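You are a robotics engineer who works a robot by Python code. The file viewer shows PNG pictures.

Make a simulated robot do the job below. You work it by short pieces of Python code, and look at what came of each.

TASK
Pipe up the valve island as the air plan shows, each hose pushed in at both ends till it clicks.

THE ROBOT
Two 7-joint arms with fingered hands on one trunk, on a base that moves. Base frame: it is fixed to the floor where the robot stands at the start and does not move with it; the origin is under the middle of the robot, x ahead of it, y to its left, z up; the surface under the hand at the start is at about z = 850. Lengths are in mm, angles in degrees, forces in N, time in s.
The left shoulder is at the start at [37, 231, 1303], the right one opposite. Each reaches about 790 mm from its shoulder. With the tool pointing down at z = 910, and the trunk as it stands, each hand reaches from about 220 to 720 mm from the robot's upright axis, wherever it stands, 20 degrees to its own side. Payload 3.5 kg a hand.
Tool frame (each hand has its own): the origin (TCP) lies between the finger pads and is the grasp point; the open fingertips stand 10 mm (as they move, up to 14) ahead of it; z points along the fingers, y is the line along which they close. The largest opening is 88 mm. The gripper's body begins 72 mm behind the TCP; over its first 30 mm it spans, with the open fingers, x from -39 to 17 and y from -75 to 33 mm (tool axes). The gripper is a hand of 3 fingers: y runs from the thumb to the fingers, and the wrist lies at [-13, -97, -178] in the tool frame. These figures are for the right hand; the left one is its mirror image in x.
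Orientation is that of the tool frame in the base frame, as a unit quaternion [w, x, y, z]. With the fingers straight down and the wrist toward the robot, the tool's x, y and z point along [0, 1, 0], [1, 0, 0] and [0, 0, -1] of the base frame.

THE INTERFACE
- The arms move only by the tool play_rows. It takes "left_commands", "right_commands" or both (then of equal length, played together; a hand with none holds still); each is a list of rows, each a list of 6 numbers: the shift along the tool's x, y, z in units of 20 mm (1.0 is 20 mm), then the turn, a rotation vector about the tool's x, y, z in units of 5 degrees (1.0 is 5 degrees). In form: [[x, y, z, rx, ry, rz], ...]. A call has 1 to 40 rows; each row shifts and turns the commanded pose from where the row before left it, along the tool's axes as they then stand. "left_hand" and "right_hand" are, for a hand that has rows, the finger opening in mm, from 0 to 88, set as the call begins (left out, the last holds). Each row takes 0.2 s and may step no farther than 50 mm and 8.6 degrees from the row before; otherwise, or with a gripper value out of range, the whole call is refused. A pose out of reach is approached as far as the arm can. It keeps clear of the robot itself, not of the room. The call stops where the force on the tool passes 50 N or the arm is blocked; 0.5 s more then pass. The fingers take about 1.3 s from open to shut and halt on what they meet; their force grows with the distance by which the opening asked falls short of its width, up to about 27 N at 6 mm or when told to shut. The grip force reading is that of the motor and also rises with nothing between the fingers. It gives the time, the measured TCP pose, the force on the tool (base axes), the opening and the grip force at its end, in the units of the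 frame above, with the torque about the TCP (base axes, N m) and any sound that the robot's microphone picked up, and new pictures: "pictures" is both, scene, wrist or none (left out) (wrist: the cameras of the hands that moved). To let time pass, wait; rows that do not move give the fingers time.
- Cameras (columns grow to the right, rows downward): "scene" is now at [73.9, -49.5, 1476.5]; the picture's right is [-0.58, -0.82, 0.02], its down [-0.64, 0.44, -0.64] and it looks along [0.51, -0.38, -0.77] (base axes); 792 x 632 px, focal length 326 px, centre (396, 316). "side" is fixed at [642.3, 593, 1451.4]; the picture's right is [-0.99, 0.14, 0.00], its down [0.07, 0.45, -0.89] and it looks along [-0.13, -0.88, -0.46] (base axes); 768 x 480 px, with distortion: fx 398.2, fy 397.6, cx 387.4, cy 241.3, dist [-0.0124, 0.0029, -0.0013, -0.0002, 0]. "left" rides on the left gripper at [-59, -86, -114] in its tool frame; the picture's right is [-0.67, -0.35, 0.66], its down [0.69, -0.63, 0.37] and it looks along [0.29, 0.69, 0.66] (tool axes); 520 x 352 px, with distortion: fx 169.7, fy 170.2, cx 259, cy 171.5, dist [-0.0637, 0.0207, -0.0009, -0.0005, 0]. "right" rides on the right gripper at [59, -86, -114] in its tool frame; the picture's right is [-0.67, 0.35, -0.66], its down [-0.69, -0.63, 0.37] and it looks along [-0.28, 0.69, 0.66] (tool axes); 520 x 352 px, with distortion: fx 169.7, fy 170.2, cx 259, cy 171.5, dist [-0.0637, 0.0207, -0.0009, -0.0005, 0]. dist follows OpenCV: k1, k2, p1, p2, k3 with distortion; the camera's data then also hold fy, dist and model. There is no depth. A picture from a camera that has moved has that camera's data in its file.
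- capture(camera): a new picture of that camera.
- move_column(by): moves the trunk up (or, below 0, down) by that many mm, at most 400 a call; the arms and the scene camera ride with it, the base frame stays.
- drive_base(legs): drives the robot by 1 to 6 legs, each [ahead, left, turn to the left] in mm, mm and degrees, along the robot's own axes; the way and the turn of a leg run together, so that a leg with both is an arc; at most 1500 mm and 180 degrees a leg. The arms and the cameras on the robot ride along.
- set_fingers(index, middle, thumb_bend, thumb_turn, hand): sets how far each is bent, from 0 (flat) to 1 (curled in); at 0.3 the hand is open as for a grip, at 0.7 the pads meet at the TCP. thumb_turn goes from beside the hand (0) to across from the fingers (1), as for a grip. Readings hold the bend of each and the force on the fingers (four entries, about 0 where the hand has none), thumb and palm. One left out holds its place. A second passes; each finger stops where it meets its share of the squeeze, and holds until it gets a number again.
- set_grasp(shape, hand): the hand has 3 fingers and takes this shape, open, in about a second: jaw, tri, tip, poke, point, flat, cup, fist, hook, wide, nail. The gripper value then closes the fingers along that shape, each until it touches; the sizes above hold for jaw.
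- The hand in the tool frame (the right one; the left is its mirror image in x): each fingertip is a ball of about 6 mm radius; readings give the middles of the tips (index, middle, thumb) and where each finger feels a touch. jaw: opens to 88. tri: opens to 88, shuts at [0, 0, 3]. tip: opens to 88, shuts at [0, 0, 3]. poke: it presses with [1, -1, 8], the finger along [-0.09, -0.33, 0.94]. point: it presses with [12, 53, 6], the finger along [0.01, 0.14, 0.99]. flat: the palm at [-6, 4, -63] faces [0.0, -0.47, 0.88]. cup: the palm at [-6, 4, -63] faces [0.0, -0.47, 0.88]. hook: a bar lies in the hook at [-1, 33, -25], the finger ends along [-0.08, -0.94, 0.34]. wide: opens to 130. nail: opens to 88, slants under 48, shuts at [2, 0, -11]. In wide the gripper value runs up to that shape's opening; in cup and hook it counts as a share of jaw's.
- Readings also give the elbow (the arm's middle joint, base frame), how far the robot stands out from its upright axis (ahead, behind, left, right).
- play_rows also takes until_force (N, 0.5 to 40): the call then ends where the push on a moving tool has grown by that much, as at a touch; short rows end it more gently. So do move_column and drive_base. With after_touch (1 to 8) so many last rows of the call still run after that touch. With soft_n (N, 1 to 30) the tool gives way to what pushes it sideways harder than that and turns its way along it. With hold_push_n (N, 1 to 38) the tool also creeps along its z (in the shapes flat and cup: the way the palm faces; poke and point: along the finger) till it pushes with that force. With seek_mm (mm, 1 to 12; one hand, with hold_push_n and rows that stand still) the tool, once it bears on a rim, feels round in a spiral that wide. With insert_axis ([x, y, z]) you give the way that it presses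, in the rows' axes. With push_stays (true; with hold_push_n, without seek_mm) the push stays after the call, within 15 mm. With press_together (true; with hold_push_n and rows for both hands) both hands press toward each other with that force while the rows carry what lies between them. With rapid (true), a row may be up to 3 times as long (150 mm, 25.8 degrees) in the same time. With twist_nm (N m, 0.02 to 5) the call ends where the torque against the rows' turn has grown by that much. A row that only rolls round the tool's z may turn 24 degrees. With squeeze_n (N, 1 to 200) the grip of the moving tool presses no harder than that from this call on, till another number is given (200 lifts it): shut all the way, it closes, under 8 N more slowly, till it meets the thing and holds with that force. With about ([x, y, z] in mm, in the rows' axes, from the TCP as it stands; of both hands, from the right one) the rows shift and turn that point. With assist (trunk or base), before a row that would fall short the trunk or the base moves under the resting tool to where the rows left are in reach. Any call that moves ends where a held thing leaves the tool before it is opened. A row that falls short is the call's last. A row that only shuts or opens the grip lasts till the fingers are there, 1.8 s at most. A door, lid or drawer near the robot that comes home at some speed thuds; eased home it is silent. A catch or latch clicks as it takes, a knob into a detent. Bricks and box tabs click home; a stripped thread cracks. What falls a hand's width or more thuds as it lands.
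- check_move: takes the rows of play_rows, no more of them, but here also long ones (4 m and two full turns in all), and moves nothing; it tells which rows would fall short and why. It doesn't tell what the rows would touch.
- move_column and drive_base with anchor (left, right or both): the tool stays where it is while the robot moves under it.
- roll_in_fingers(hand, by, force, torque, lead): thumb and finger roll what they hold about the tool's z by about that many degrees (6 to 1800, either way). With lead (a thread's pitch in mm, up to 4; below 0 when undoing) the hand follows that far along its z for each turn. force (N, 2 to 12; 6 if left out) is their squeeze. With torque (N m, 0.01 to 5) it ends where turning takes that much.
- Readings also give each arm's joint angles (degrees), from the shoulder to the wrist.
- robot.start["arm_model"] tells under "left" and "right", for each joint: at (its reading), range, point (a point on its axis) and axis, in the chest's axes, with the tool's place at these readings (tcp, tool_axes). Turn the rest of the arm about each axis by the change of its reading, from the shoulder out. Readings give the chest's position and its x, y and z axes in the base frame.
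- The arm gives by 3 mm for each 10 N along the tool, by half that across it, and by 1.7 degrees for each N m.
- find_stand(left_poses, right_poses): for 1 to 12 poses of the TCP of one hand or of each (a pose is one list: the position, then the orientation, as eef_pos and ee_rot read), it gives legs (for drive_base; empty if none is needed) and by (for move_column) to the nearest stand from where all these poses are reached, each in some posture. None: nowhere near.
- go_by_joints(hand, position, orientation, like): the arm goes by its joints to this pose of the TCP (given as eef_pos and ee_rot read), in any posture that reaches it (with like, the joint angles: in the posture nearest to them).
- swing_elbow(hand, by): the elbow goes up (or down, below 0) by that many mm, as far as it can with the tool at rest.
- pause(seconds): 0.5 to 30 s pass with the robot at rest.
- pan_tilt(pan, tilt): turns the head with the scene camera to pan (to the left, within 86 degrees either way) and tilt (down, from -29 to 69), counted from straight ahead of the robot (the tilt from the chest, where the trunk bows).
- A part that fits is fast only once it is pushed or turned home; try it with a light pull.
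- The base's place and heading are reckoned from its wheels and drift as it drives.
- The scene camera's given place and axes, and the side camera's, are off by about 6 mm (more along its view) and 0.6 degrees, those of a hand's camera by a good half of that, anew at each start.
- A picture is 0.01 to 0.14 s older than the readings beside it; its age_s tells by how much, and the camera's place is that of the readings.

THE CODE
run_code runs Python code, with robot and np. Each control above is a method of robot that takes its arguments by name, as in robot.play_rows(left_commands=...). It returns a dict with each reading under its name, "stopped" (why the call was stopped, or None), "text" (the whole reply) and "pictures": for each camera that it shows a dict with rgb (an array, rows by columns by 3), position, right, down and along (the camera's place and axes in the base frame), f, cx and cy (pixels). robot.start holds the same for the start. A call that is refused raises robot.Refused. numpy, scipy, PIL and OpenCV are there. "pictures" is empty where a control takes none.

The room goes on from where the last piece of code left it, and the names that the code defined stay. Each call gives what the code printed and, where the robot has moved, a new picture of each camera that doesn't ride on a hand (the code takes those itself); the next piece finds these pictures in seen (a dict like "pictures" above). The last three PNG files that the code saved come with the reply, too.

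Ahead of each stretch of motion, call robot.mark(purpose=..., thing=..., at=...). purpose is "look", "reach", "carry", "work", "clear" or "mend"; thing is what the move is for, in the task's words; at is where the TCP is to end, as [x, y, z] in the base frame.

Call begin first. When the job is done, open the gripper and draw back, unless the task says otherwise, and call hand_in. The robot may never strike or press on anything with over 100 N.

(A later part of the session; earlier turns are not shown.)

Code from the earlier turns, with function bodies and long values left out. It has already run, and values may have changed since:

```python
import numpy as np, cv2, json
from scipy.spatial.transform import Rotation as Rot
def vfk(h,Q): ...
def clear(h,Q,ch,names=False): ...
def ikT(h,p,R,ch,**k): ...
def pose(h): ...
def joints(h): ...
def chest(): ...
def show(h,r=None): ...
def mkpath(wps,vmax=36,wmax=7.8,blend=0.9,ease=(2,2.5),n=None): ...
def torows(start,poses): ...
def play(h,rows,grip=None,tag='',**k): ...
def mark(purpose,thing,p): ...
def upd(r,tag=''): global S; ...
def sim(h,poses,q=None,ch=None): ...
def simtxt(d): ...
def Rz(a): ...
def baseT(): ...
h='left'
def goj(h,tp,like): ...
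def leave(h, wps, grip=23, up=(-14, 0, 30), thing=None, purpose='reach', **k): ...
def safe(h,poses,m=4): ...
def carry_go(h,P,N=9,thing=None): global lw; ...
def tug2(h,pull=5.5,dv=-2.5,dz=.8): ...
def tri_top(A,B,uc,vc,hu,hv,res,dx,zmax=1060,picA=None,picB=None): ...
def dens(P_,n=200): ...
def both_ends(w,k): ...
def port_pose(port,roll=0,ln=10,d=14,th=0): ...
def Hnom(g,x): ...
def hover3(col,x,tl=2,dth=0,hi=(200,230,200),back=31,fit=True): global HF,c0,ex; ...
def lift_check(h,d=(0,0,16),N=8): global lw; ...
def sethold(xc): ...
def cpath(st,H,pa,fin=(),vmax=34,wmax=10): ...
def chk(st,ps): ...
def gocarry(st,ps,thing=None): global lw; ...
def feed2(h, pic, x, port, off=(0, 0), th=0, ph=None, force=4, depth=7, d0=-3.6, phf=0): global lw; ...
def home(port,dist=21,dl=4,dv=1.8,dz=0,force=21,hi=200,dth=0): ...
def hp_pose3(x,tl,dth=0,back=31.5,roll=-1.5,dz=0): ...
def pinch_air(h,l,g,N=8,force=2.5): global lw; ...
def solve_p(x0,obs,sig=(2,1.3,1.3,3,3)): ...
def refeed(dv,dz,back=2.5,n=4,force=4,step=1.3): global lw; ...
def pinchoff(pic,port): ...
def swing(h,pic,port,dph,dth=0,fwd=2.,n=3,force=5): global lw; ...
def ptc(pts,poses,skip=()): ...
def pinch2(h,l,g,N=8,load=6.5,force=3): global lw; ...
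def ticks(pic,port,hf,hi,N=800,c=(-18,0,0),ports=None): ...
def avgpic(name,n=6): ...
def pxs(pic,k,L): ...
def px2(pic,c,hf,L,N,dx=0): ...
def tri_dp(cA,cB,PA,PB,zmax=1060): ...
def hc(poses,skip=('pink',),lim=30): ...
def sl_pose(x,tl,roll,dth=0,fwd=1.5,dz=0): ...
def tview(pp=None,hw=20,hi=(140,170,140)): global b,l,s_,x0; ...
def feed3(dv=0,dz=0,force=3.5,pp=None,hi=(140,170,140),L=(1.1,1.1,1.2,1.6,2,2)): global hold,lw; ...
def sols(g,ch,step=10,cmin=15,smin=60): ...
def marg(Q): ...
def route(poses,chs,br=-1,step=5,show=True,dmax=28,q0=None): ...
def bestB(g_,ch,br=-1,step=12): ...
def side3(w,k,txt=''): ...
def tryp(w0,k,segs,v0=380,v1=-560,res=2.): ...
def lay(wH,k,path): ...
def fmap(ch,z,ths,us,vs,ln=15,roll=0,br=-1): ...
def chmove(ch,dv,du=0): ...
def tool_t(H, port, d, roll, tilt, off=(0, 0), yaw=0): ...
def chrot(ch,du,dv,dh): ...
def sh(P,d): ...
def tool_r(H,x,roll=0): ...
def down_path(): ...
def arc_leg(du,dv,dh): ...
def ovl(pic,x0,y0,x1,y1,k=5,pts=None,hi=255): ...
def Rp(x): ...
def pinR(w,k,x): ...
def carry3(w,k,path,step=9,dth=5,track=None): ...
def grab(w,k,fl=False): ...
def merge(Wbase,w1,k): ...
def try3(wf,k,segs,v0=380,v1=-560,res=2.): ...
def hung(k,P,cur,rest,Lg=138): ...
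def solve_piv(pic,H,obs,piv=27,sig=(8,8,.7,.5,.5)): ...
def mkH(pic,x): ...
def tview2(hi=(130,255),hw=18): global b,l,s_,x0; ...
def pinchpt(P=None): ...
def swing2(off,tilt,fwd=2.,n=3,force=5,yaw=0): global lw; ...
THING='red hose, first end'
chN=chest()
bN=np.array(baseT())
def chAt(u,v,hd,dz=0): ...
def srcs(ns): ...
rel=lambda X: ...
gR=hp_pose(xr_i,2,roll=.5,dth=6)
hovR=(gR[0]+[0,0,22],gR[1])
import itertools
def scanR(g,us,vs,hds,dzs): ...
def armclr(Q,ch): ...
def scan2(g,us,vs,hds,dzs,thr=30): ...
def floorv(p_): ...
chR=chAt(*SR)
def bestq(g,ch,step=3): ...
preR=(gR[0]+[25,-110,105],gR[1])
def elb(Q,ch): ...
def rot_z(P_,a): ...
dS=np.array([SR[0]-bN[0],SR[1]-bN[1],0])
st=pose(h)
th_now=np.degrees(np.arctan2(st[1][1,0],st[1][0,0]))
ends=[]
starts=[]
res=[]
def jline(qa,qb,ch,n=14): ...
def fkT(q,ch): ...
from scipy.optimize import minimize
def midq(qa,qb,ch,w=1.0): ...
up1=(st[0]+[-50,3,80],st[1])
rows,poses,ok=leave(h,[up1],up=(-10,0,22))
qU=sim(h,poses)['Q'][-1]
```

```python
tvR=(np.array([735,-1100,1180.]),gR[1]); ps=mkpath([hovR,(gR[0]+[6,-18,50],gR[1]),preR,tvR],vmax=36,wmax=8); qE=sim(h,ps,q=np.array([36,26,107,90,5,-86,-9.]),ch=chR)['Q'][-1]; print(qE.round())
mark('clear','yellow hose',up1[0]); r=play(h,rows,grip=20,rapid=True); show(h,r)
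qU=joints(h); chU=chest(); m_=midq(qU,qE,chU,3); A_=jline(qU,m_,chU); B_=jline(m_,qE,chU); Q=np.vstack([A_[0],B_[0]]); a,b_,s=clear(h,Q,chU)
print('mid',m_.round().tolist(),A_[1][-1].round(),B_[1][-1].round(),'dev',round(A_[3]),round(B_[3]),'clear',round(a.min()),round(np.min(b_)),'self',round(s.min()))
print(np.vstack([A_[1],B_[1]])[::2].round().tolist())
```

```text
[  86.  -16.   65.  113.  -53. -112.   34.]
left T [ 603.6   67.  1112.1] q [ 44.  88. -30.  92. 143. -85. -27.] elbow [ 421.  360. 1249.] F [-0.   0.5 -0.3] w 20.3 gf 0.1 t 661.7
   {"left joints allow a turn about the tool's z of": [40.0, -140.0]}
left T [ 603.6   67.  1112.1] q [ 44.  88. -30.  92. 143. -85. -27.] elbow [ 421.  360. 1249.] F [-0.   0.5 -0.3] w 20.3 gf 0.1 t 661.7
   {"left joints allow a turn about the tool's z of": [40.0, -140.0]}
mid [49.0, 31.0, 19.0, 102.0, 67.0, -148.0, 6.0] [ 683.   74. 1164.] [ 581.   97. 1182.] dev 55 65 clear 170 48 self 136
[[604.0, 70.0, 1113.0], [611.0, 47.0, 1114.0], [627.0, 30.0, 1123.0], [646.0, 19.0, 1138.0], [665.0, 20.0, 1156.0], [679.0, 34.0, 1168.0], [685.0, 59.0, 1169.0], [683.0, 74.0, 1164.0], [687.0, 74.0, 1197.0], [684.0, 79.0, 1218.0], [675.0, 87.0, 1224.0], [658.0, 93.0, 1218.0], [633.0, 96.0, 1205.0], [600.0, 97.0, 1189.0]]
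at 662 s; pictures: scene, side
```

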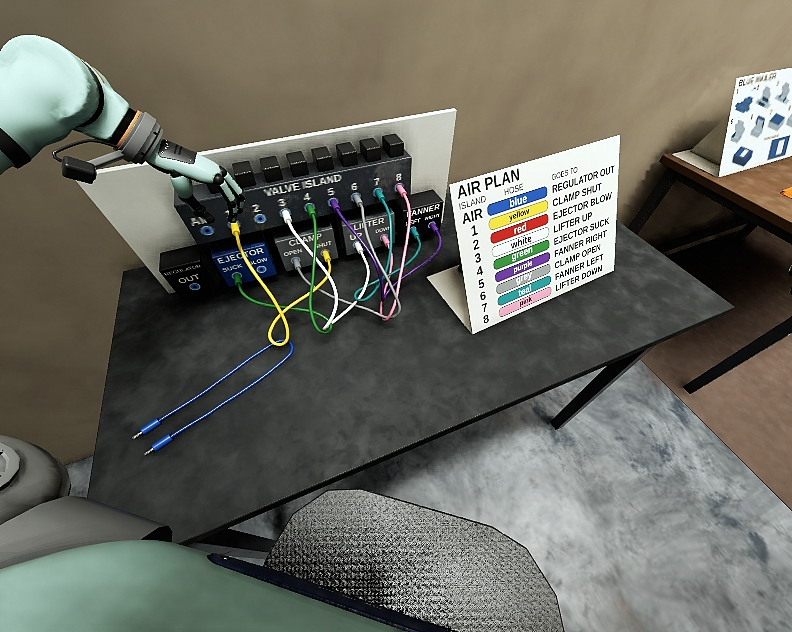

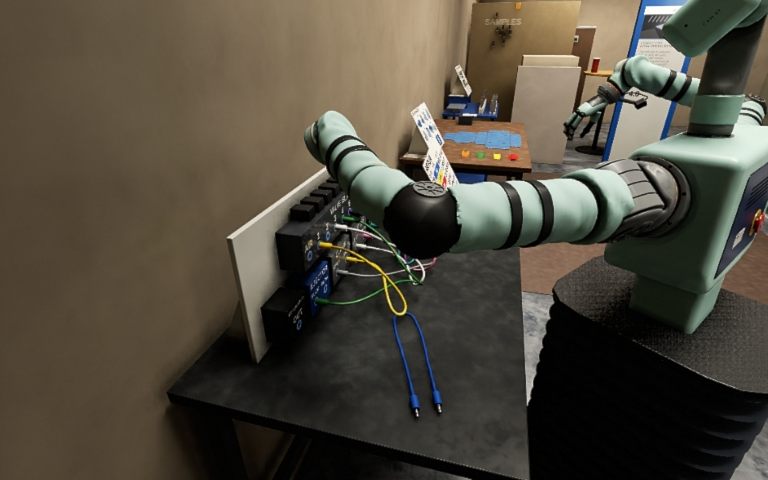

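```python
def ikn(g,ch,like,step=2):
    Q=ikT(h,g[0],g[1],ch,q1s=np.arange(-63,168,step*1.)); return Q[np.linalg.norm(Q-like,axis=1).argmin()]
gm=fkT(m_,chU); gm=(gm[0]+[-45,5,5],gm[1]); m2=ikn(gm,chU,m_); gE=fkT(qE,chU)
A_=jline(qU,m2,chU); B_=jline(m2,qE,chU); Q=np.vstack([A_[0],B_[0]]); a,b_,s=clear(h,Q,chU)
print('mid',m2.round().tolist(),'dev',round(A_[3]),round(B_[3]),'clear',round(a.min()),round(np.min(b_)),'self',round(s.min()))
if min(a.min(),np.min(b_))>50 and marg(Q).min()>6:
    mark('reach',THING,gE[0]); goj(h,gm,m2)
    B_=jline(joints(h),qE,chest()); a,b_,s=clear(h,B_[0],chest()); print('dev',round(B_[3]),'clear',round(a.min()),round(np.min(b_)),'self',round(s.min()))
    if min(a.min(),np.min(b_))>45 and B_[3]<150: goj(h,gE,qE)
```

```text
mid [43.0, 43.0, 10.0, 113.0, 94.0, -159.0, 34.0] dev 45 101 clear 172 84 self 136
at 662 s; pictures: none, as the robot has not moved
```

```python
def midq(qa,qb,ch,w=3,cmin=75,mm=16,zup=0):
    def f(m):
        a=jline(qa,m,ch,8); b_=jline(m,qb,ch,8); Q=np.vstack([a[0][2:],b_[0][:-2]]); c1,c2,s=clear(h,Q,ch)
        return a[2]+b_[2]+w*(np.linalg.norm(m-qa)+np.linalg.norm(qb-m))+20*max(0,mm-marg(m[None])[0])+5*max(0,min(a[1][0,2],b_[1][-1,2])-min(a[1][:,2].min(),b_[1][:,2].min()))+5*max(0,cmin-min(c1.min(),np.min(c2)))+5*max(0,110-s.min())
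    return minimize(f,(qa+qb)/2,method='Powell',options=dict(maxiter=12)).x
m2=midq(qU,qE,chU); gm=fkT(m2,chU)
A_=jline(qU,m2,chU); B_=jline(m2,qE,chU); Q=np.vstack([A_[0],B_[0]]); a,b_,s=clear(h,Q,chU)
print('mid',m2.round().tolist(),gm[0].round(),'L',round(A_[2]),round(B_[2]),'dev',round(A_[3]),round(B_[3]),'clear',round(a.min()),round(np.min(b_)),'self',round(s.min()))
if min(a.min(),np.min(b_))>55 and marg(Q).min()>6 and max(A_[3],B_[3])<130:
    mark('reach',THING,gE[0]); goj(h,gm,m2)
    B_=jline(joints(h),qE,chest()); a,b_,s=clear(h,B_[0],chest()); print('dev',round(B_[3]),'clear',round(a.min()),round(np.min(b_)),'self',round(s.min()))
    if min(a.min(),np.min(b_))>45 and B_[3]<150: goj(h,gE,qE)
```

```text
mid [48.0, 28.0, 25.0, 98.0, 45.0, -99.0, 5.0] [ 743.   21. 1203.] L 248 250 dev 75 80 clear 163 75 self 136
left T [ 742.2   19.6 1203.8] q [ 46.  76. -21.  98.  60. -66.  40.] elbow [ 439.  328. 1213.] F [ 0.7 -0.   0. ] w 20.3 gf 0.0 t 663.6
dev 263 clear 183 76 self 136
at 664 s; pictures: scene, side
```

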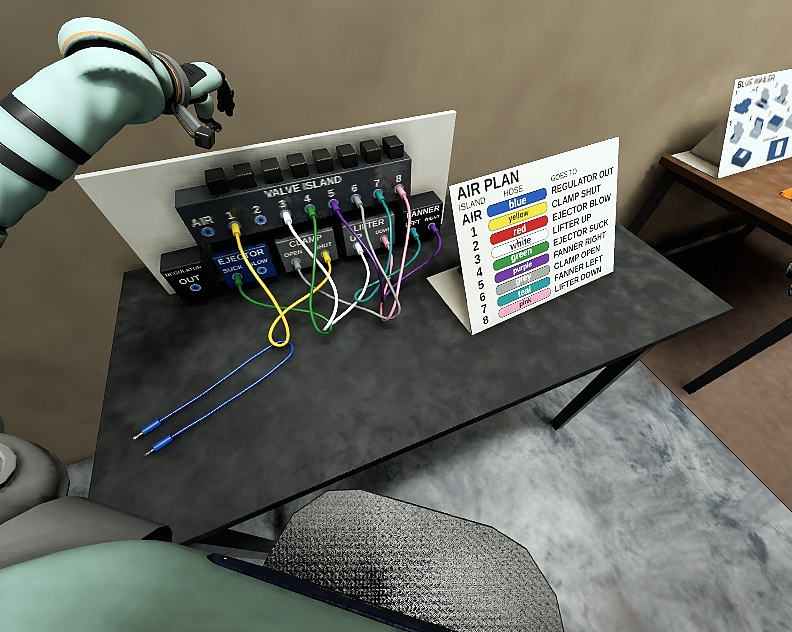

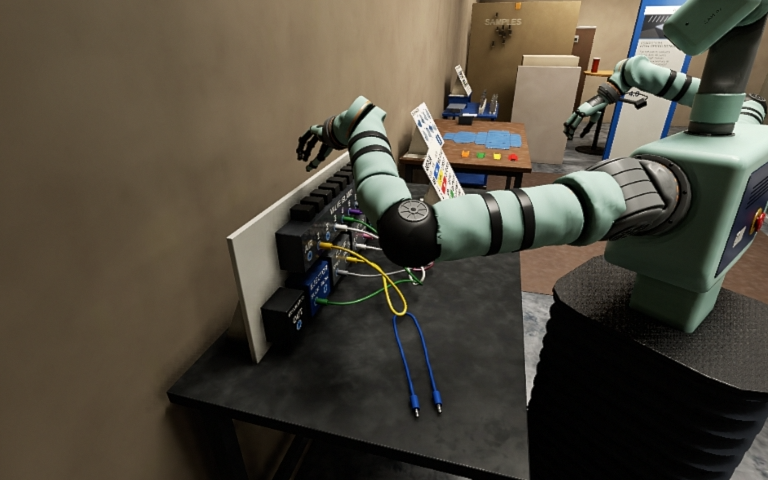

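```python
chU=chest(); cur=pose(h); curR=(cur[0]+dS,cur[1]); chR=(chU[0]+dS,chU[1]); print(chU[0].round(),cur[1].round(2))
Q=ikT(h,cur[0],cur[1],chU,q1s=np.arange(-63,168,2.)); Q=Q[Q[:,5]<0]; Q=Q[np.argsort(Q[:,2])]; Q=Q[Q[:,2]>-40]; a,b_,s=clear(h,Q,chU)
for via_ in ([tvR],[]):
  ps=mkpath([curR]+via_+[preR,(gR[0]+[6,-18,50],gR[1]),hovR],vmax=36,wmax=8); print(len(ps))
  for q,a_,s_2,e in list(zip(Q,a,s,elb(Q,chU)))[::2]:
    d=sim(h,ps,q=q,ch=chR); A=armclr(d['Q'],chR)
    print(q.round().astype(int).tolist(),round(a_),round(s_2),e.round().astype(int).tolist(),'->',simtxt(d)[10:],int(np.min([A[k][:,:8].min() for k in A])))
```

```text
, 90, 55, -33, 66] 202 270 [404, 310, 1368] -> arm -31(row 27) hand -2 self 254 limit 5 q4min 86 q6min 36 dq 10 end [-47, 72, 21, 87, 59, -54, 87] -31
[71, 1, 61, 99, 19, -100, -33] 176 158 [383, -4, 1130] -> arm 19(row 27) hand -2 self 136 limit 8 q4min 89 q6min 86 dq 7 end [34, 25, 105, 89, 6, -86, -6] 42
[75, -1, 66, 100, 16, -98, -38] 178 158 [378, -19, 1146] -> arm 20(row 27) hand -2 self 134 limit 6 q4min 89 q6min 84 dq 7 end [38, 27, 108, 89, 2, -85, -11] 45
[79, -2, 71, 100, 12, -97, -43] 181 158 [372, -31, 1162] -> arm 21(row 27) hand -2 self 131 limit 5 q4min 89 q6min 82 dq 7 end [41, 28, 112, 89, -1, -82, -16] 48
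[83, -3, 76, 100, 9, -95, -48] 183 159 [368, -41, 1179] -> arm 22(row 27) hand -2 self 127 limit 4 q4min 88 q6min 80 dq 7 end [44, 29, 115, 89, -4, -80, -21] 50
[87, -4, 81, 100, 6, -93, -53] 185 159 [363, -49, 1196] -> arm 22(row 27) hand -2 self 124 limit 3 q4min 88 q6min 77 dq 7 end [48, 31, 118, 89, -7, -78, -25] 51
[91, -5, 86, 100, 3, -91, -58] 187 158 [359, -55, 1214] -> arm 22(row 27) hand -2 self 119 limit 2 q4min 88 q6min 75 dq 8 end [51, 33, 122, 89, -10, -76, -30] 52
[95, -5, 91, 100, 0, -89, -62] 190 157 [356, -60, 1232] -> arm 23(row 27) hand -2 self 115 limit 2 q4min 88 q6min 73 dq 9 end [54, 35, 125, 89, -13, -73, -34] 53
[99, -4, 96, 100, -3, -86, -67] 192 155 [353, -63, 1251] -> arm 23(row 27) hand -2 self 110 limit 3 q4min 88 q6min 68 dq 9 end [57, 37, 128, 88, -15, -70, -39] 53
[103, -4, 101, 100, -6, -84, -72] 194 153 [350, -65, 1270] -> arm 22(row 27) hand -2 self 105 limit 3 q4min 88 q6min 63 dq 10 end [60, 40, 131, 88, -18, -67, -44] 52
[107, -3, 107, 100, -9, -81, -77] 197 150 [347, -64, 1290] -> arm 22(row 27) hand -2 self 103 limit 4 q4min 88 q6min 57 dq 11 end [63, 42, 134, 88, -21, -64, -48] 51
[111, -1, 112, 100, -12, -78, -82] 199 149 [345, -62, 1310] -> arm 21(row 27) hand -2 self 98 limit 6 q4min 88 q6min 51 dq 12 end [66, 45, 137, 88, -23, -61, -53] 49
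[115, 0, 117, 100, -14, -75, -88] 201 148 [343, -58, 1331] -> arm 20(row 27) hand -2 self 86 limit 7 q4min 87 q6min 44 dq 13 end [69, 48, 140, 88, -26, -58, -59] 46
[119, 3, 122, 99, -17, -71, -93] 204 149 [342, -51, 1353] -> arm 18(row 27) hand -2 self 75 limit 3 q4min 87 q6min 35 dq 16 end [72, 52, 143, 88, -29, -54, -65] 44
[123, 6, 128, 99, -20, -67, -100] 206 152 [341, -41, 1375] -> arm 16(row 27) hand -2 self 66 limit 0 q4min 87 q6min 23 dq 20 end [75, 56, 147, 87, -31, -50, -71] 40
[127, 9, 133, 99, -23, -63, -106] 209 151 [341, -28, 1398] -> arm 13(row 27) hand -2 self 63 limit 0 q4min 87 q6min 12 dq 35 end [77, 58, 147, 87, -32, -48, -74] 37
[131, 14, 139, 99, -26, -58, -114] 211 149 [343, -9, 1421] -> arm -16(row 27) hand -33 self 81 limit 0 q4min 89 q6min 2 dq 13 end [98, 82, 147, 89, -30, -25, -123] 21
20
[55, 84, -38, 99, 60, -58, 46] 187 303 [439, 336, 1255] -> arm -12(row 19) hand -2 self 301 limit 24 q4min 89 q6min 20 dq 9 end [8, 110, -79, 89, 36, -20, 139] -12
[51, 81, -31, 98, 60, -61, 44] 185 302 [441, 333, 1239] -> arm -12(row 19) hand -2 self 301 limit 23 q4min 89 q6min 20 dq 9 end [0, 110, -70, 89, 36, -21, 139] -12
[47, 77, -23, 98, 60, -65, 41] 182 300 [443, 327, 1217] -> arm -33(row 19) hand -2 self 290 limit 23 q4min 87 q6min 62 dq 22 end [-41, 63, 28, 87, 57, -62, 80] -33
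[43, 69, -12, 98, 59, -72, 35] 178 291 [446, 311, 1181] -> arm -39(row 19) hand -2 self 264 limit 27 q4min 87 q6min 73 dq 8 end [-32, 51, 37, 88, 54, -73, 69] -39
[45, 36, 18, 98, 49, -95, 12] 165 217 [435, 191, 1083] -> arm -11(row 19) hand -2 self 163 limit 25 q4min 88 q6min 91 dq 7 end [-3, 28, 68, 89, 36, -92, 38] -11
[-41, 142, 27, 91, 43, -23, 88] 208 252 [388, 275, 1414] -> arm -32(row 19) hand -2 self 254 limit 6 q4min 87 q6min 24 dq 8 end [-43, 65, 26, 87, 58, -61, 81] -32
[-43, 140, 30, 91, 46, -24, 83] 208 255 [391, 282, 1408] -> arm -31(row 19) hand -2 self 257 limit 8 q4min 86 q6min 26 dq 6 end [-45, 68, 24, 87, 58, -58, 84] -31
[-45, 138, 34, 91, 48, -26, 80] 207 258 [393, 287, 1402] -> arm -31(row 19) hand -2 self 260 limit 9 q4min 86 q6min 27 dq 6 end [-47, 71, 22, 87, 59, -55, 86] -31
[-47, 137, 37, 91, 50, -27, 77] 206 260 [395, 291, 1396] -> arm -31(row 19) hand -2 self 263 limit 10 q4min 86 q6min 28 dq 6 end [-48, 74, 20, 87, 59, -52, 89] -31
[-49, 136, 40, 90, 51, -28, 75] 205 262 [397, 295, 1391] -> arm -31(row 19) hand -2 self 265 limit 9 q4min 86 q6min 30 dq 6 end [-50, 77, 18, 87, 59, -50, 91] -31
[-51, 135, 43, 90, 52, -29, 73] 205 264 [398, 299, 1387] -> arm -31(row 19) hand -2 self 266 limit 6 q4min 86 q6min 31 dq 6 end [-52, 80, 16, 86, 59, -47, 94] -31
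[-53, 134, 46, 90, 53, -30, 71] 204 266 [400, 301, 1383] -> arm -31(row 19) hand -2 self 268 limit 3 q4min 86 q6min 32 dq 6 end [-53, 83, 14, 86, 59, -44, 96] -31
[-55, 134, 49, 90, 53, -31, 70] 204 267 [401, 304, 1379] -> arm -32(row 19) hand -2 self 269 limit 0 q4min 86 q6min 32 dq 7 end [-55, 86, 12, 86, 58, -41, 99] -32
[-57, 133, 52, 90, 54, -32, 68] 203 268 [402, 306, 1375] -> arm -32(row 19) hand -2 self 270 limit 0 q4min 86 q6min 33 dq 7 end [-55, 86, 12, 86, 58, -41, 100] -32
[-59, 133, 55, 90, 54, -33, 67] 203 269 [403, 308, 1371] -> arm -32(row 19) hand -2 self 271 limit 0 q4min 86 q6min 34 dq 7 end [-55, 86, 12, 86, 58, -41, 100] -32
[-61, 132, 58, 90, 55, -33, 66] 202 270 [404, 310, 1368] -> arm -32(row 19) hand -2 self 272 limit 0 q4min 86 q6min 35 dq 7 end [-55, 86, 12, 86, 58, -41, 100] -32
[71, 1, 61, 99, 19, -100, -33] 176 158 [383, -4, 1130] -> arm 19(row 19) hand -2 self 134 limit 21 q4min 89 q6min 85 dq 5 end [35, 26, 106, 89, 5, -86, -8] 43
[75, -1, 66, 100, 16, -98, -38] 178 158 [378, -19, 1146] -> arm 20(row 19) hand -2 self 143 limit 19 q4min 89 q6min 83 dq 5 end [39, 27, 110, 89, 1, -84, -13] 46
[79, -2, 71, 100, 12, -97, -43] 181 158 [372, -31, 1162] -> arm 21(row 19) hand -2 self 148 limit 18 q4min 88 q6min 81 dq 5 end [42, 29, 113, 89, -2, -82, -18] 49
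[83, -3, 76, 100, 9, -95, -48] 183 159 [368, -41, 1179] -> arm 22(row 19) hand -2 self 152 limit 17 q4min 88 q6min 79 dq 5 end [46, 30, 117, 89, -5, -79, -23] 51
[87, -4, 81, 100, 6, -93, -53] 185 159 [363, -49, 1196] -> arm 22(row 19) hand -2 self 155 limit 17 q4min 88 q6min 76 dq 5 end [49, 32, 120, 89, -8, -77, -27] 52
[91, -5, 86, 100, 3, -91, -58] 187 158 [359, -55, 1214] -> arm 23(row 19) hand -2 self 156 limit 16 q4min 88 q6min 74 dq 5 end [52, 34, 123, 89, -11, -74, -32] 53
[95, -5, 91, 100, 0, -89, -62] 190 157 [356, -60, 1232] -> arm 23(row 19) hand -2 self 156 limit 17 q4min 88 q6min 71 dq 5 end [55, 36, 126, 89, -14, -72, -37] 53
[99, -4, 96, 100, -3, -86, -67] 192 155 [353, -63, 1251] -> arm 22(row 19) hand -2 self 154 limit 17 q4min 88 q6min 68 dq 5 end [58, 39, 129, 88, -17, -69, -42] 53
[103, -4, 101, 100, -6, -84, -72] 194 153 [350, -65, 1270] -> arm 22(row 19) hand -2 self 152 limit 14 q4min 88 q6min 65 dq 5 end [62, 41, 133, 88, -20, -66, -46] 51
[107, -3, 107, 100, -9, -81, -77] 197 150 [347, -64, 1290] -> arm 21(row 19) hand -2 self 149 limit 11 q4min 88 q6min 62 dq 5 end [65, 44, 136, 88, -22, -62, -52] 50
[111, -1, 112, 100, -12, -78, -82] 199 149 [345, -62, 1310] -> arm 20(row 19) hand -2 self 148 limit 8 q4min 87 q6min 58 dq 5 end [68, 47, 139, 88, -25, -59, -57] 47
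[115, 0, 117, 100, -14, -75, -88] 201 148 [343, -58, 1331] -> arm 19(row 19) hand -2 self 148 limit 4 q4min 87 q6min 53 dq 6 end [71, 51, 142, 88, -28, -55, -63] 45
[119, 3, 122, 99, -17, -71, -93] 204 149 [342, -51, 1353] -> arm 17(row 19) hand -2 self 149 limit 1 q4min 87 q6min 48 dq 6 end [74, 55, 146, 88, -30, -51, -69] 41
[123, 6, 128, 99, -20, -67, -100] 206 152 [341, -41, 1375] -> arm 11(row 19) hand -2 self 152 limit 0 q4min 87 q6min 42 dq 6 end [77, 58, 147, 87, -32, -47, -75] 36
[127, 9, 133, 99, -23, -63, -106] 209 151 [341, -28, 1398] -> arm 4(row 18) hand -2 self 150 limit 0 q4min 87 q6min 36 dq 7 end [79, 61, 147, 87, -34, -44, -80] 30
[131, 14, 139, 99, -26, -58, -114] 211 149 [343, -9, 1421] -> arm -3(row 18) hand -2 self 148 limit 0 q4min 87 q6min 31 dq 7 end [83, 65, 147, 88, -35, -40, -87] 25
at 664 s; pictures: none, as the robot has not moved
```

```python
def fam(g,ch,step=1.):
    Q=ikT(h,g[0],g[1],ch,q1s=np.arange(-63,168,step)); Q=Q[(Q[:,5]<0)&(Q[:,1]<105)&(Q[:,2]>-45)]; return Q[np.argsort(Q[:,2])]
def bottom(g,ch):
    Q=fam(g,ch); E_=elb(Q,ch); i=E_[:,2].argmin(); return Q[i],E_[i]
qb_,eb_=bottom(cur,chU); print(qb_.round(),eb_.round())
Q=fam(cur,chU)
for q,e in list(zip(Q,elb(Q,chU)))[::3]:
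    if 0<q[2]<65: print(q.round().astype(int).tolist(),e.round().astype(int).tolist())
tail_=[preR,(gR[0]+[6,-18,50],gR[1]),hovR]
for du_,dv_,dz_ in ((-160,0,0),(-160,-150,0),(-250,-150,0),(-160,100,0),(-100,-200,0)):
  for first in (0,1):
    tv_=(cur[0]+[du_,dv_,dz_],cur[1]); tvr_=(tv_[0]+dS,tv_[1])
    q_=bottom(tv_,chU)[0] if first else sim(h,mkpath([cur,tv_]),q=qb_,ch=chU)['Q'][-1]
    ps=mkpath([tvr_]+tail_,vmax=36,wmax=8); d=sim(h,ps,q=q_,ch=chR); A=armclr(d['Q'],chR)
    print((du_,dv_),'rows first' if first else 'swing first',q_.round().astype(int).tolist(),elb(q_,chU)[0].round().tolist(),'->',simtxt(d)[10:],int(np.min([A[k][:,:8].min() for k in A])))
```

```text
[  50.   24.   29.   98.   42. -100.    1.] [ 423.  130. 1074.]
[42, 49, 7, 98, 54, -87, 22] [443, 247, 1110]
[45, 36, 18, 98, 49, -95, 12] [435, 191, 1083]
[48, 28, 25, 98, 45, -98, 5] [427, 152, 1075]
[51, 22, 31, 98, 41, -100, -1] [420, 120, 1075]
[54, 18, 36, 99, 37, -102, -7] [414, 94, 1078]
[57, 14, 41, 99, 34, -102, -12] [407, 70, 1084]
[60, 10, 45, 99, 30, -102, -17] [402, 50, 1092]
[63, 7, 50, 99, 27, -102, -21] [396, 33, 1102]
[66, 5, 54, 99, 24, -101, -26] [391, 17, 1112]
[69, 3, 58, 99, 21, -101, -30] [386, 4, 1123]
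[72, 1, 62, 99, 18, -100, -34] [382, -8, 1134]
(-160, 0) swing first [46, 6, 29, 135, 50, -137, 18] [359.0, 69.0, 1030.0] -> arm 2(row 19) hand 13 self 80 limit 4 q4min 89 q6min 92 dq 6 end [5, 25, 76, 89, 30, -93, 29] 2
(-160, 0) rows first [42, 15, 23, 135, 57, -137, 29] [378.0, 115.0, 1026.0] -> arm -7(row 19) hand 13 self 107 limit 4 q4min 89 q6min 92 dq 7 end [-1, 27, 70, 89, 34, -92, 35] -7
(-160, -150) swing first [51, 0, 8, 117, 22, -116, 22] [342.0, 26.0, 1046.0] -> arm 6(row 22) hand 13 self 41 limit 8 q4min 89 q6min 92 dq 6 end [7, 25, 78, 89, 28, -93, 26] 6
(-160, -150) rows first [51, -1, 9, 117, 20, -116, 20] [337.0, 21.0, 1046.0] -> arm 7(row 22) hand 13 self 38 limit 8 q4min 89 q6min 92 dq 6 end [9, 25, 79, 89, 27, -93, 25] 8
(-250, -150) swing first [47, -9, -2, 130, 17, -130, 28] [291.0, 2.0, 1030.0] -> arm 3(row 23) hand 13 self 7 limit 0 q4min 89 q6min 92 dq 6 end [6, 25, 76, 89, 29, -93, 28] 3
(-250, -150) rows first [48, 0, -7, 130, 29, -139, 43] [330.0, 29.0, 1034.0] -> arm -10(row 23) hand 13 self 40 limit 0 q4min 88 q6min 91 dq 7 end [-2, 28, 68, 89, 35, -92, 37] -10
(-160, 100) swing first [42, 18, 45, 138, 83, -154, 30] [388.0, 139.0, 1029.0] -> arm 0(row 16) hand 13 self 117 limit 4 q4min 89 q6min 92 dq 6 end [4, 26, 74, 89, 31, -93, 31] 0
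(-160, 100) rows first [35, 26, 40, 138, 82, -144, 33] [389.0, 192.0, 1023.0] -> arm -6(row 16) hand 13 self 137 limit 4 q4min 89 q6min 92 dq 7 end [0, 27, 70, 89, 34, -92, 35] -6
(-100, -200) swing first [57, 5, 7, 97, 17, -100, 20] [371.0, 23.0, 1078.0] -> arm 7(row 24) hand 13 self 53 limit 15 q4min 89 q6min 92 dq 6 end [9, 25, 79, 89, 27, -93, 24] 8
(-100, -200) rows first [58, 2, 11, 97, 13, -99, 16] [359.0, 10.0, 1077.0] -> arm 9(row 24) hand 13 self 46 limit 15 q4min 89 q6min 92 dq 5 end [12, 24, 82, 89, 24, -93, 21] 13
at 664 s; pictures: none, as the robot has not moved
```

```python
def info(q,ch):
    A=armclr(q[None],ch); k=min(A,key=lambda k:A[k][0,:8].min()); return int(A[k][0,:8].min()),k,int(A[k][0,:8].argmin())
out=[]
for u,v,hd,dz in itertools.product((150,220,290,360),(-1170,-1220),(-36,-18,0,18),(0,70)):
    ch=chAt(u,v,hd,dz); Q=fam(hovR,ch,3.)
    if not len(Q): continue
    E_=elb(Q,ch); i=E_[:,2].argmin(); q=Q[i]; out.append((info(q,ch),(u,v,hd,dz),q.round().astype(int).tolist(),E_[i].round().astype(int).tolist(),int(marg(q[None])[0]),int(clear(h,q[None],ch)[2][0]),[info(Q[j],ch)[0] for j in range(max(0,i-6),min(len(Q),i+7),3)]))
for e in sorted(out,key=lambda e:-e[0][0])[:26]: print(e)
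```

```text
((42, 'plan', 7), (360, -1220, -36, 70), [0, 6, 106, 101, 45, -89, -5], [541, -982, 1004], 29, 89, [16, 29, 42, 55, 66])
((40, 'plan', 7), (360, -1170, -36, 70), [3, -2, 104, 111, 43, -90, -2], [530, -976, 997], 21, 46, [14, 27, 40, 52, 63])
((40, 'table', 4), (360, -1220, -36, 0), [0, 11, 108, 110, 51, -107, 6], [554, -963, 939], 33, 111, [18, 33, 40, 45, 60])
((33, 'plan', 7), (290, -1220, -36, 70), [3, 12, 99, 94, 36, -85, 0], [507, -968, 1011], 35, 121, [6, 20, 33, 46, 57])
((33, 'table', 4), (360, -1170, -36, 0), [3, 3, 105, 120, 51, -109, 9], [545, -955, 930], 23, 72, [21, 33, 33, 39, 37])
((33, 'plan', 7), (360, -1220, -18, 0), [6, 9, 79, 113, 43, -105, 14], [508, -940, 936], 30, 101, [2, 19, 33, 41, 53])
((32, 'plan', 7), (290, -1220, -36, 0), [0, 16, 97, 103, 44, -101, 13], [505, -945, 948], 38, 138, [3, 18, 32, 46, 58])
((31, 'plan', 7), (360, -1220, -18, 70), [6, 4, 80, 104, 36, -87, 3], [500, -962, 1001], 27, 78, [1, 17, 31, 43, 54])
((30, 'plan', 7), (290, -1170, -36, 0), [3, 9, 94, 113, 42, -104, 16], [498, -934, 936], 30, 102, [1, 16, 30, 21, 44])
((26, 'plan', 7), (290, -1170, -36, 70), [3, 4, 94, 104, 35, -86, 7], [485, -952, 1001], 27, 80, [-1, 13, 26, 39, 51])
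((24, 'table', 3), (360, -1170, -18, 0), [3, 2, 72, 122, 41, -106, 21], [483, -919, 929], 22, 66, [-6, 10, 24, 34, 43])
((23, 'plan', 7), (360, -1170, -18, 70), [3, -3, 73, 112, 33, -87, 10], [475, -944, 997], 19, 39, [-8, 9, 23, 36, 47])
((22, 'plan', 7), (220, -1220, -36, 0), [3, 23, 89, 93, 36, -96, 16], [472, -930, 963], 45, 172, [-7, 7, 22, 36, 47])
((20, 'plan', 7), (220, -1170, -36, 0), [6, 16, 86, 103, 34, -100, 20], [467, -917, 947], 38, 139, [-9, 5, 20, 34, 46])
((20, 'plan', 7), (290, -1220, -18, 0), [9, 15, 70, 104, 36, -100, 20], [468, -918, 947], 38, 131, [-13, 4, 20, 35, 46])
((19, 'plan', 7), (220, -1220, -36, 70), [3, 20, 89, 84, 30, -79, 8], [463, -942, 1025], 42, 157, [-9, 5, 19, 32, 43])
((19, 'plan', 7), (290, -1220, -18, 70), [9, 11, 71, 94, 29, -83, 11], [461, -937, 1010], 33, 111, [-14, 3, 19, 32, 43])
((18, 'plan', 7), (360, -1220, 0, 0), [12, 10, 50, 108, 35, -101, 23], [460, -908, 942], 33, 101, [-29, -3, 18, 34, 46])
((17, 'plan', 7), (220, -1170, -36, 70), [6, 12, 87, 94, 27, -83, 12], [455, -933, 1011], 35, 119, [-13, 2, 17, 30, 41])
((17, 'plan', 7), (290, -1170, -18, 0), [9, 8, 65, 112, 33, -103, 25], [458, -903, 937], 31, 95, [-20, 0, 17, 31, 43])
((15, 'plan', 7), (150, -1220, -36, 0), [9, 31, 85, 80, 27, -89, 17], [451, -922, 987], 54, 207, [-14, 1, 15, 28, 39])
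((12, 'plan', 7), (360, -1170, 0, 0), [9, 5, 44, 115, 32, -104, 29], [445, -887, 934], 27, 72, [-32, -14, 12, 29, 42])
((12, 'plan', 7), (360, -1220, 0, 70), [9, 8, 49, 98, 28, -84, 16], [444, -921, 1006], 30, 88, [-41, -9, 12, 28, 40])
((11, 'plan', 7), (220, -1220, -18, 0), [15, 22, 63, 91, 29, -94, 24], [441, -903, 966], 44, 159, [-26, -6, 11, 25, 37])
((11, 'plan', 7), (290, -1220, 0, 0), [21, 13, 46, 95, 27, -96, 25], [441, -899, 960], 36, 110, [-41, -12, 11, 28, 40])
((10, 'plan', 7), (290, -1170, -18, 70), [6, 5, 64, 103, 26, -85, 19], [437, -913, 1002], 27, 79, [-27, -7, 10, 24, 36])
at 664 s; pictures: none, as the robot has not moved
```

```python
mark('reach',THING,cur[0]); r=upd(robot.swing_elbow(hand=h,by=-145)); show(h,r); print(r['text'][:300])
q_=joints(h); cur=pose(h); chU=chest(); print(bottom(cur,chU))
```

```text
left T [ 742.4   19.5 1203.5] q [ 48.  28.  26.  98.  46. -99.   5.] elbow [ 429.  148. 1074.] F [ 0.3  0.1 -0.4] w 20.3 gf 0.0 t 665.2
t: 665.2
left_eef_pos: [688.9, -284.2, 1203.5]
left_ee_rot: [0.191, 0.928, 0.212, 0.238]
left_ft_force: [0.3, 0.0, -0.4]
left_moment: [0.02, -0.03, 0.02]
left_gripper_width: 20.3
left_grip_force: 0.0
left_shape: jaw
left_bend: [0.61, 0.61, 0.6, 1.0]
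left_finger forces: [0.1, 0.0, 0.1, 0.1, 0.1, 0.0]
(array([  50. ,   24.8,   28.9,   98.5,   43. , -100.3,    1.5]), array([ 424.5,  131. , 1073.8]))
at 665 s; pictures: scene, side
```

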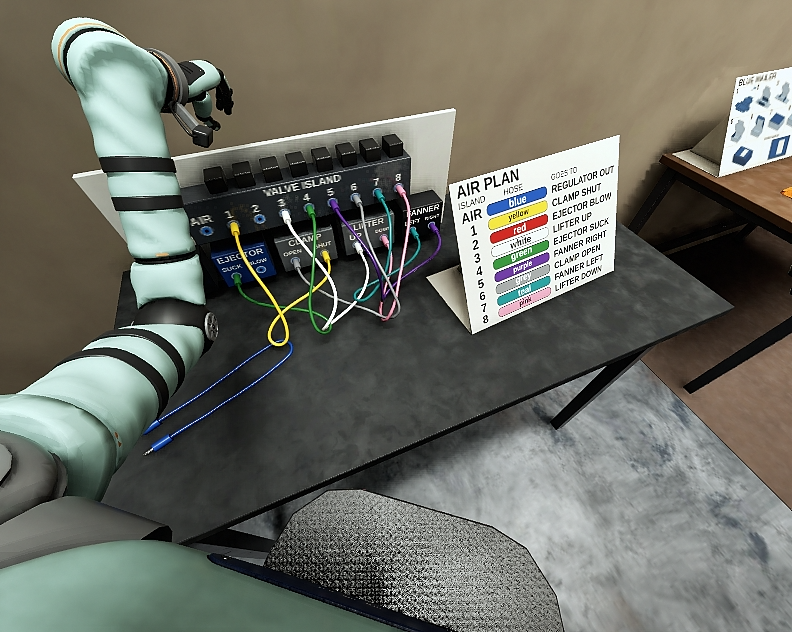

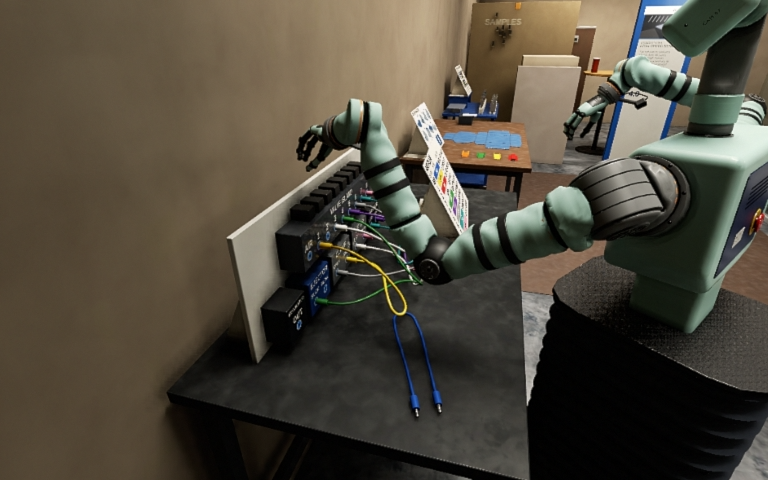

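```python
from scipy.spatial.transform import Slerp
chR=(chU[0]+dS,chU[1]); slp=Slerp([0,1],Rot.from_matrix([cur[1],gR[1]]))
def drvclr(q): 
    C_=[clear(h,q[None],(chU[0]+[u-bN[0],v-bN[1],0],chU[1])) for u,v in [(-60*t,26-976*t) for t in np.linspace(0,1,14)]+[(45,-1060),(150,-1170)]]; return int(min(c_[0][0] for c_ in C_)),int(min(c_[1][0] for c_ in C_))
out=[]
for u,v,z,f in itertools.product((560,620),(120,220,320,420),(1190,1250),(0,.4,.7,1)):
    tv_=(np.array([u,v,z*1.]),slp(f).as_matrix()); d=sim(h,mkpath([cur,tv_],vmax=36,wmax=8)); q=d['Q'][-1]
    if marg(d['Q']).min()<10: continue
    qb2,eb2=bottom(tv_,chU); e=elb(q,chU)[0]; past=np.linalg.norm(e-eb2)*np.sign(q[0]-qb2[0])
    d2=sim(h,mkpath([(tv_[0]+dS,tv_[1])]+tail_,vmax=36,wmax=8),q=q,ch=chR)
    out.append((int(past),(u,v,z,f),q.round().astype(int).tolist(),e.round().astype(int).tolist(),int(marg(d['Q']).min()),int(clear(h,d['Q'],chU)[2].min()),drvclr(q),d2['Q'][-1].round().astype(int).tolist()))
for e in sorted(out,key=lambda e:-e[0])[:24]: print(e)
```

```text
(101, (620, 220, 1190, 0.4), [50, 20, 54, 129, 54, -154, 31], [414, 124, 1061], 10, 173, (53, 81), [2, 27, 73, 89, 33, -93, 32])
(101, (620, 420, 1190, 0.7), [46, 44, 71, 107, 48, -151, 30], [443, 242, 1106], 13, 195, (56, 87), [3, 26, 74, 89, 32, -93, 31])
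(62, (620, 420, 1190, 0.4), [30, 46, 77, 109, 79, -146, 23], [405, 301, 1073], 18, 196, (38, 81), [3, 26, 74, 89, 32, -93, 31])
(61, (620, 120, 1190, 0.4), [51, 11, 38, 128, 35, -145, 34], [389, 78, 1051], 16, 140, (63, 81), [3, 26, 74, 89, 32, -93, 31])
(28, (620, 120, 1190, 0.7), [59, 8, 37, 118, 12, -147, 48], [391, 38, 1085], 16, 154, (76, 87), [4, 26, 75, 89, 31, -93, 29])
(28, (620, 420, 1190, 1), [54, 44, 65, 98, 23, -150, 43], [459, 220, 1135], 13, 192, (51, 86), [4, 26, 75, 89, 31, -93, 30])
(27, (620, 420, 1250, 0), [19, 59, 81, 95, 111, -137, 3], [380, 374, 1109], 26, 197, (16, 117), [4, 26, 75, 89, 31, -93, 30])
(22, (620, 220, 1190, 0.7), [57, 18, 49, 121, 24, -152, 40], [421, 89, 1088], 12, 172, (58, 87), [4, 26, 74, 89, 31, -93, 30])
(19, (620, 120, 1250, 0), [45, 31, 40, 127, 84, -147, 33], [429, 177, 1071], 16, 194, (52, 117), [-1, 28, 69, 89, 35, -92, 36])
(15, (620, 420, 1190, 0), [14, 50, 82, 99, 106, -128, -7], [354, 366, 1063], 31, 197, (9, 74), [6, 25, 76, 89, 30, -93, 28])
(13, (620, 120, 1190, 1), [69, 6, 43, 105, -6, -151, 65], [396, 8, 1128], 12, 162, (80, 86), [5, 26, 75, 89, 30, -93, 29])
(10, (560, 420, 1250, 0), [8, 57, 89, 106, 124, -141, 13], [342, 401, 1091], 22, 197, (22, 134), [3, 26, 74, 89, 31, -93, 30])
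(9, (620, 320, 1190, 1), [61, 30, 58, 107, 13, -153, 48], [454, 136, 1128], 10, 184, (44, 86), [4, 26, 75, 89, 31, -93, 30])
(9, (620, 320, 1250, 0), [24, 52, 69, 112, 106, -136, 15], [393, 334, 1083], 27, 197, (53, 117), [2, 27, 72, 89, 33, -93, 33])
(6, (620, 220, 1190, 1), [65, 17, 50, 109, 3, -153, 56], [430, 65, 1124], 10, 174, (56, 86), [5, 26, 75, 89, 31, -93, 29])
(0, (620, 220, 1250, 0), [33, 44, 54, 123, 98, -140, 27], [415, 277, 1073], 21, 197, (56, 117), [0, 27, 70, 89, 34, -92, 35])
(0, (620, 320, 1190, 0), [18, 42, 71, 115, 100, -126, 4], [361, 325, 1036], 26, 196, (51, 74), [4, 26, 74, 89, 31, -93, 30])
(-1, (560, 420, 1190, 0), [5, 47, 89, 109, 118, -133, 2], [315, 385, 1045], 24, 196, (22, 74), [5, 26, 76, 89, 30, -93, 29])
(-1, (620, 120, 1190, 0), [34, 26, 41, 131, 72, -129, 19], [386, 195, 1018], 13, 171, (58, 74), [1, 27, 72, 89, 33, -93, 33])
(-4, (560, 320, 1250, 0), [14, 52, 76, 122, 119, -140, 27], [361, 367, 1073], 19, 196, (39, 136), [1, 27, 72, 89, 33, -93, 33])
(-7, (620, 220, 1190, 0), [25, 35, 56, 126, 88, -128, 14], [375, 271, 1023], 17, 194, (58, 74), [2, 27, 72, 89, 33, -93, 32])
(-10, (560, 320, 1190, 0), [10, 41, 77, 127, 111, -131, 14], [327, 347, 1023], 16, 195, (50, 77), [3, 26, 74, 89, 32, -93, 31])
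(-28, (560, 220, 1250, 0), [24, 48, 58, 134, 112, -144, 43], [392, 321, 1069], 10, 195, (52, 144), [-1, 28, 69, 89, 35, -92, 36])
at 665 s; pictures: none, as the robot has not moved
```

```python
tv_=(np.array([620,120,1190.]),slp(.4).as_matrix()); ps=mkpath([cur,tv_],vmax=36,wmax=8); d=sim(h,ps); print(simtxt(d)); 
if safe(h,ps):
    mark('reach',THING,tv_[0]); r=play(h,torows(cur,ps),rapid=True)
cur=pose(h); chU=chest(); chR=(chU[0]+dS,chU[1]); print(bottom(cur,chU))
Q=fam(cur,chU); ps=mkpath([(cur[0]+dS,cur[1])]+tail_,vmax=36,wmax=8)
for q,e in list(zip(Q,elb(Q,chU)))[::6]:
    if 30<q[2]<100: d=sim(h,ps,q=q,ch=chR); print(q.round().astype(int).tolist(),e.round().astype(int).tolist(),int(clear(h,q[None],chU)[2][0]),drvclr(q),simtxt(d)[10:],info(d['Q'][-1],chR))
```

```text
err 0.000 arm 142(row 4) hand 76 self 140 limit 16 q4min 100 q6min 101 dq 9 end [51, 11, 38, 128, 35, -145, 34]
  clear (76, 'sol', 8) wrist 204.0 
left T [ 620.8  120.3 1190.3] q [  51.   11.   38.  128.   35. -144.   34.] elbow [ 388.   78. 1054.] F [ 0.2  0.2 -0.8] w 20.2 gf 0.0 t 667.5
   {"left joints allow a turn about the tool's z of": [200.0, -150.0]}
(array([  44. ,   21.5,   30.6,  127.4,   52.5, -152.6,   53.9]), array([ 402.7,  137.4, 1043.2]))
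[48, 15, 35, 128, 41, -147, 41] [394, 99, 1047] 147 (62, 81) arm -7(row 16) hand 13 self 129 limit 14 q4min 88 q6min 92 dq 7 end [-1, 28, 70, 89, 35, -92, 35] (-7, 'plan', 7)
[54, 7, 41, 128, 27, -139, 24] [380, 52, 1060] 135 (74, 81) arm 7(row 16) hand 13 self 109 limit 14 q4min 89 q6min 93 dq 6 end [9, 25, 80, 89, 27, -93, 24] (9, 'plan', 7)
[60, 0, 48, 128, 15, -131, 10] [368, 14, 1079] 138 (85, 81) arm 12(row 16) hand 13 self 108 limit 13 q4min 89 q6min 92 dq 5 end [18, 24, 89, 89, 20, -92, 13] (23, 'plan', 7)
[66, -4, 54, 129, 6, -123, -2] [355, -15, 1101] 138 (105, 81) arm 16(row 16) hand 13 self 119 limit 13 q4min 89 q6min 89 dq 5 end [26, 24, 97, 89, 13, -90, 4] (33, 'plan', 7)
[72, -8, 60, 129, -2, -116, -11] [345, -39, 1124] 140 (123, 81) arm 18(row 16) hand 13 self 137 limit 13 q4min 89 q6min 87 dq 5 end [32, 25, 103, 89, 7, -87, -4] (40, 'plan', 7)
[78, -11, 67, 129, -8, -110, -20] [334, -57, 1148] 142 (133, 81) arm 20(row 16) hand 13 self 142 limit 12 q4min 89 q6min 84 dq 5 end [38, 27, 109, 89, 2, -85, -12] (46, 'plan', 7)
[84, -13, 73, 129, -13, -104, -27] [325, -71, 1172] 141 (151, 81) arm 21(row 16) hand 13 self 142 limit 10 q4min 88 q6min 81 dq 5 end [43, 29, 114, 89, -2, -82, -18] (49, 'plan', 7)
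[90, -14, 80, 129, -17, -98, -34] [317, -82, 1197] 139 (168, 81) arm 22(row 16) hand 13 self 140 limit 9 q4min 88 q6min 78 dq 5 end [47, 31, 118, 89, -6, -79, -25] (52, 'plan', 7)
[96, -15, 86, 129, -21, -93, -40] [309, -90, 1222] 136 (175, 81) arm 23(row 16) hand 13 self 137 limit 8 q4min 88 q6min 75 dq 5 end [51, 34, 122, 89, -10, -75, -31] (53, 'plan', 7)
[102, -15, 92, 129, -24, -87, -46] [302, -95, 1248] 131 (179, 81) arm 23(row 16) hand 13 self 133 limit 8 q4min 88 q6min 71 dq 5 end [55, 36, 126, 88, -14, -72, -37] (53, 'plan', 7)
[108, -15, 99, 129, -26, -82, -52] [295, -97, 1274] 126 (183, 81) arm 22(row 16) hand 13 self 128 limit 8 q4min 88 q6min 68 dq 5 end [59, 39, 130, 88, -18, -68, -43] (53, 'plan', 7)
at 668 s; pictures: scene, side
```

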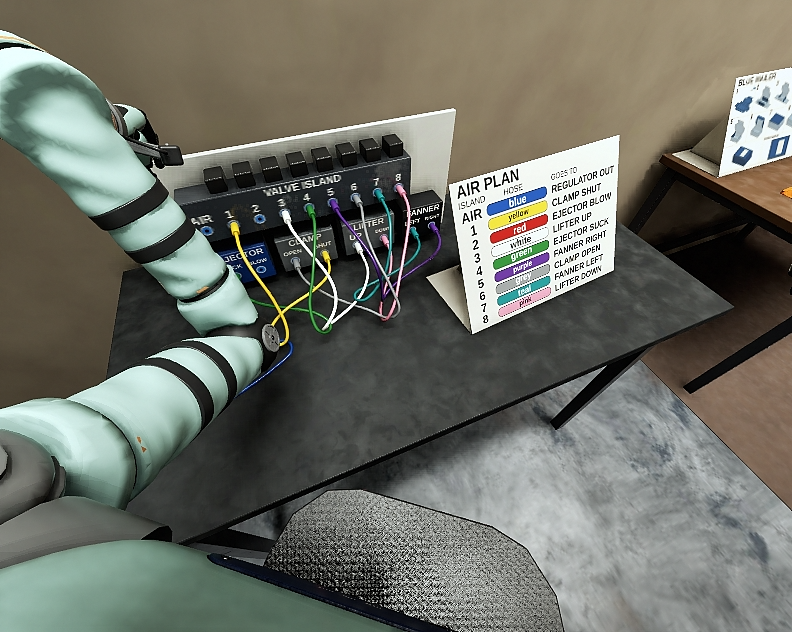

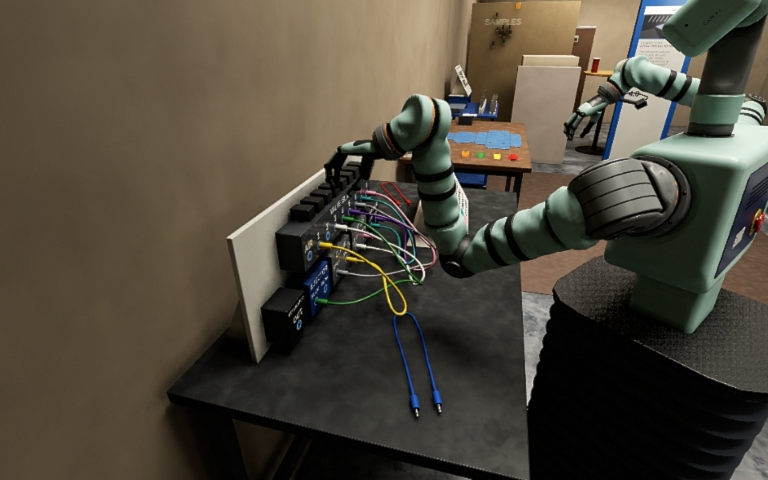

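```python
r=upd(robot.swing_elbow(hand=h,by=112)); show(h,r); q_=joints(h); print(drvclr(q_))
if q_[0]>70 and min(drvclr(q_))>50:
    b0=baseT(); legs=[arc_leg(-60-b0[0],-950-b0[1],0),arc_leg(210,-220,0)]; print(legs)
    mark('reach',THING,pose(h)[0]+dS); r=upd(robot.drive_base(legs=legs)); print(r['stopped'],r.get('heard'),baseT()); show(h,r)
```

```text
left T [ 619.6  120.1 1190.9] q [  81.  -12.   70.  129.  -10. -108.  -23.] elbow [ 330.  -63. 1162.] F [-0.4 -0.8 -0.5] w 20.2 gf 0.1 t 668.9
(140, 82)
[[532.2151961424098, -819.688905406873, 0.0], [299.5908214400142, -52.39598943523745, 0.0]]
None None (np.float64(164.82288431427264), np.float64(-1178.2929083957006), np.float64(-36.811987528532555))
left T [  790.7 -1083.4  1191.1] q [  81.  -12.   70.  129.  -10. -108.  -23.] elbow [  500. -1265.  1159.] F [0.1 1.  0. ] w 20.2 gf 0.1 t 676.3
at 676 s; pictures: scene, side
```

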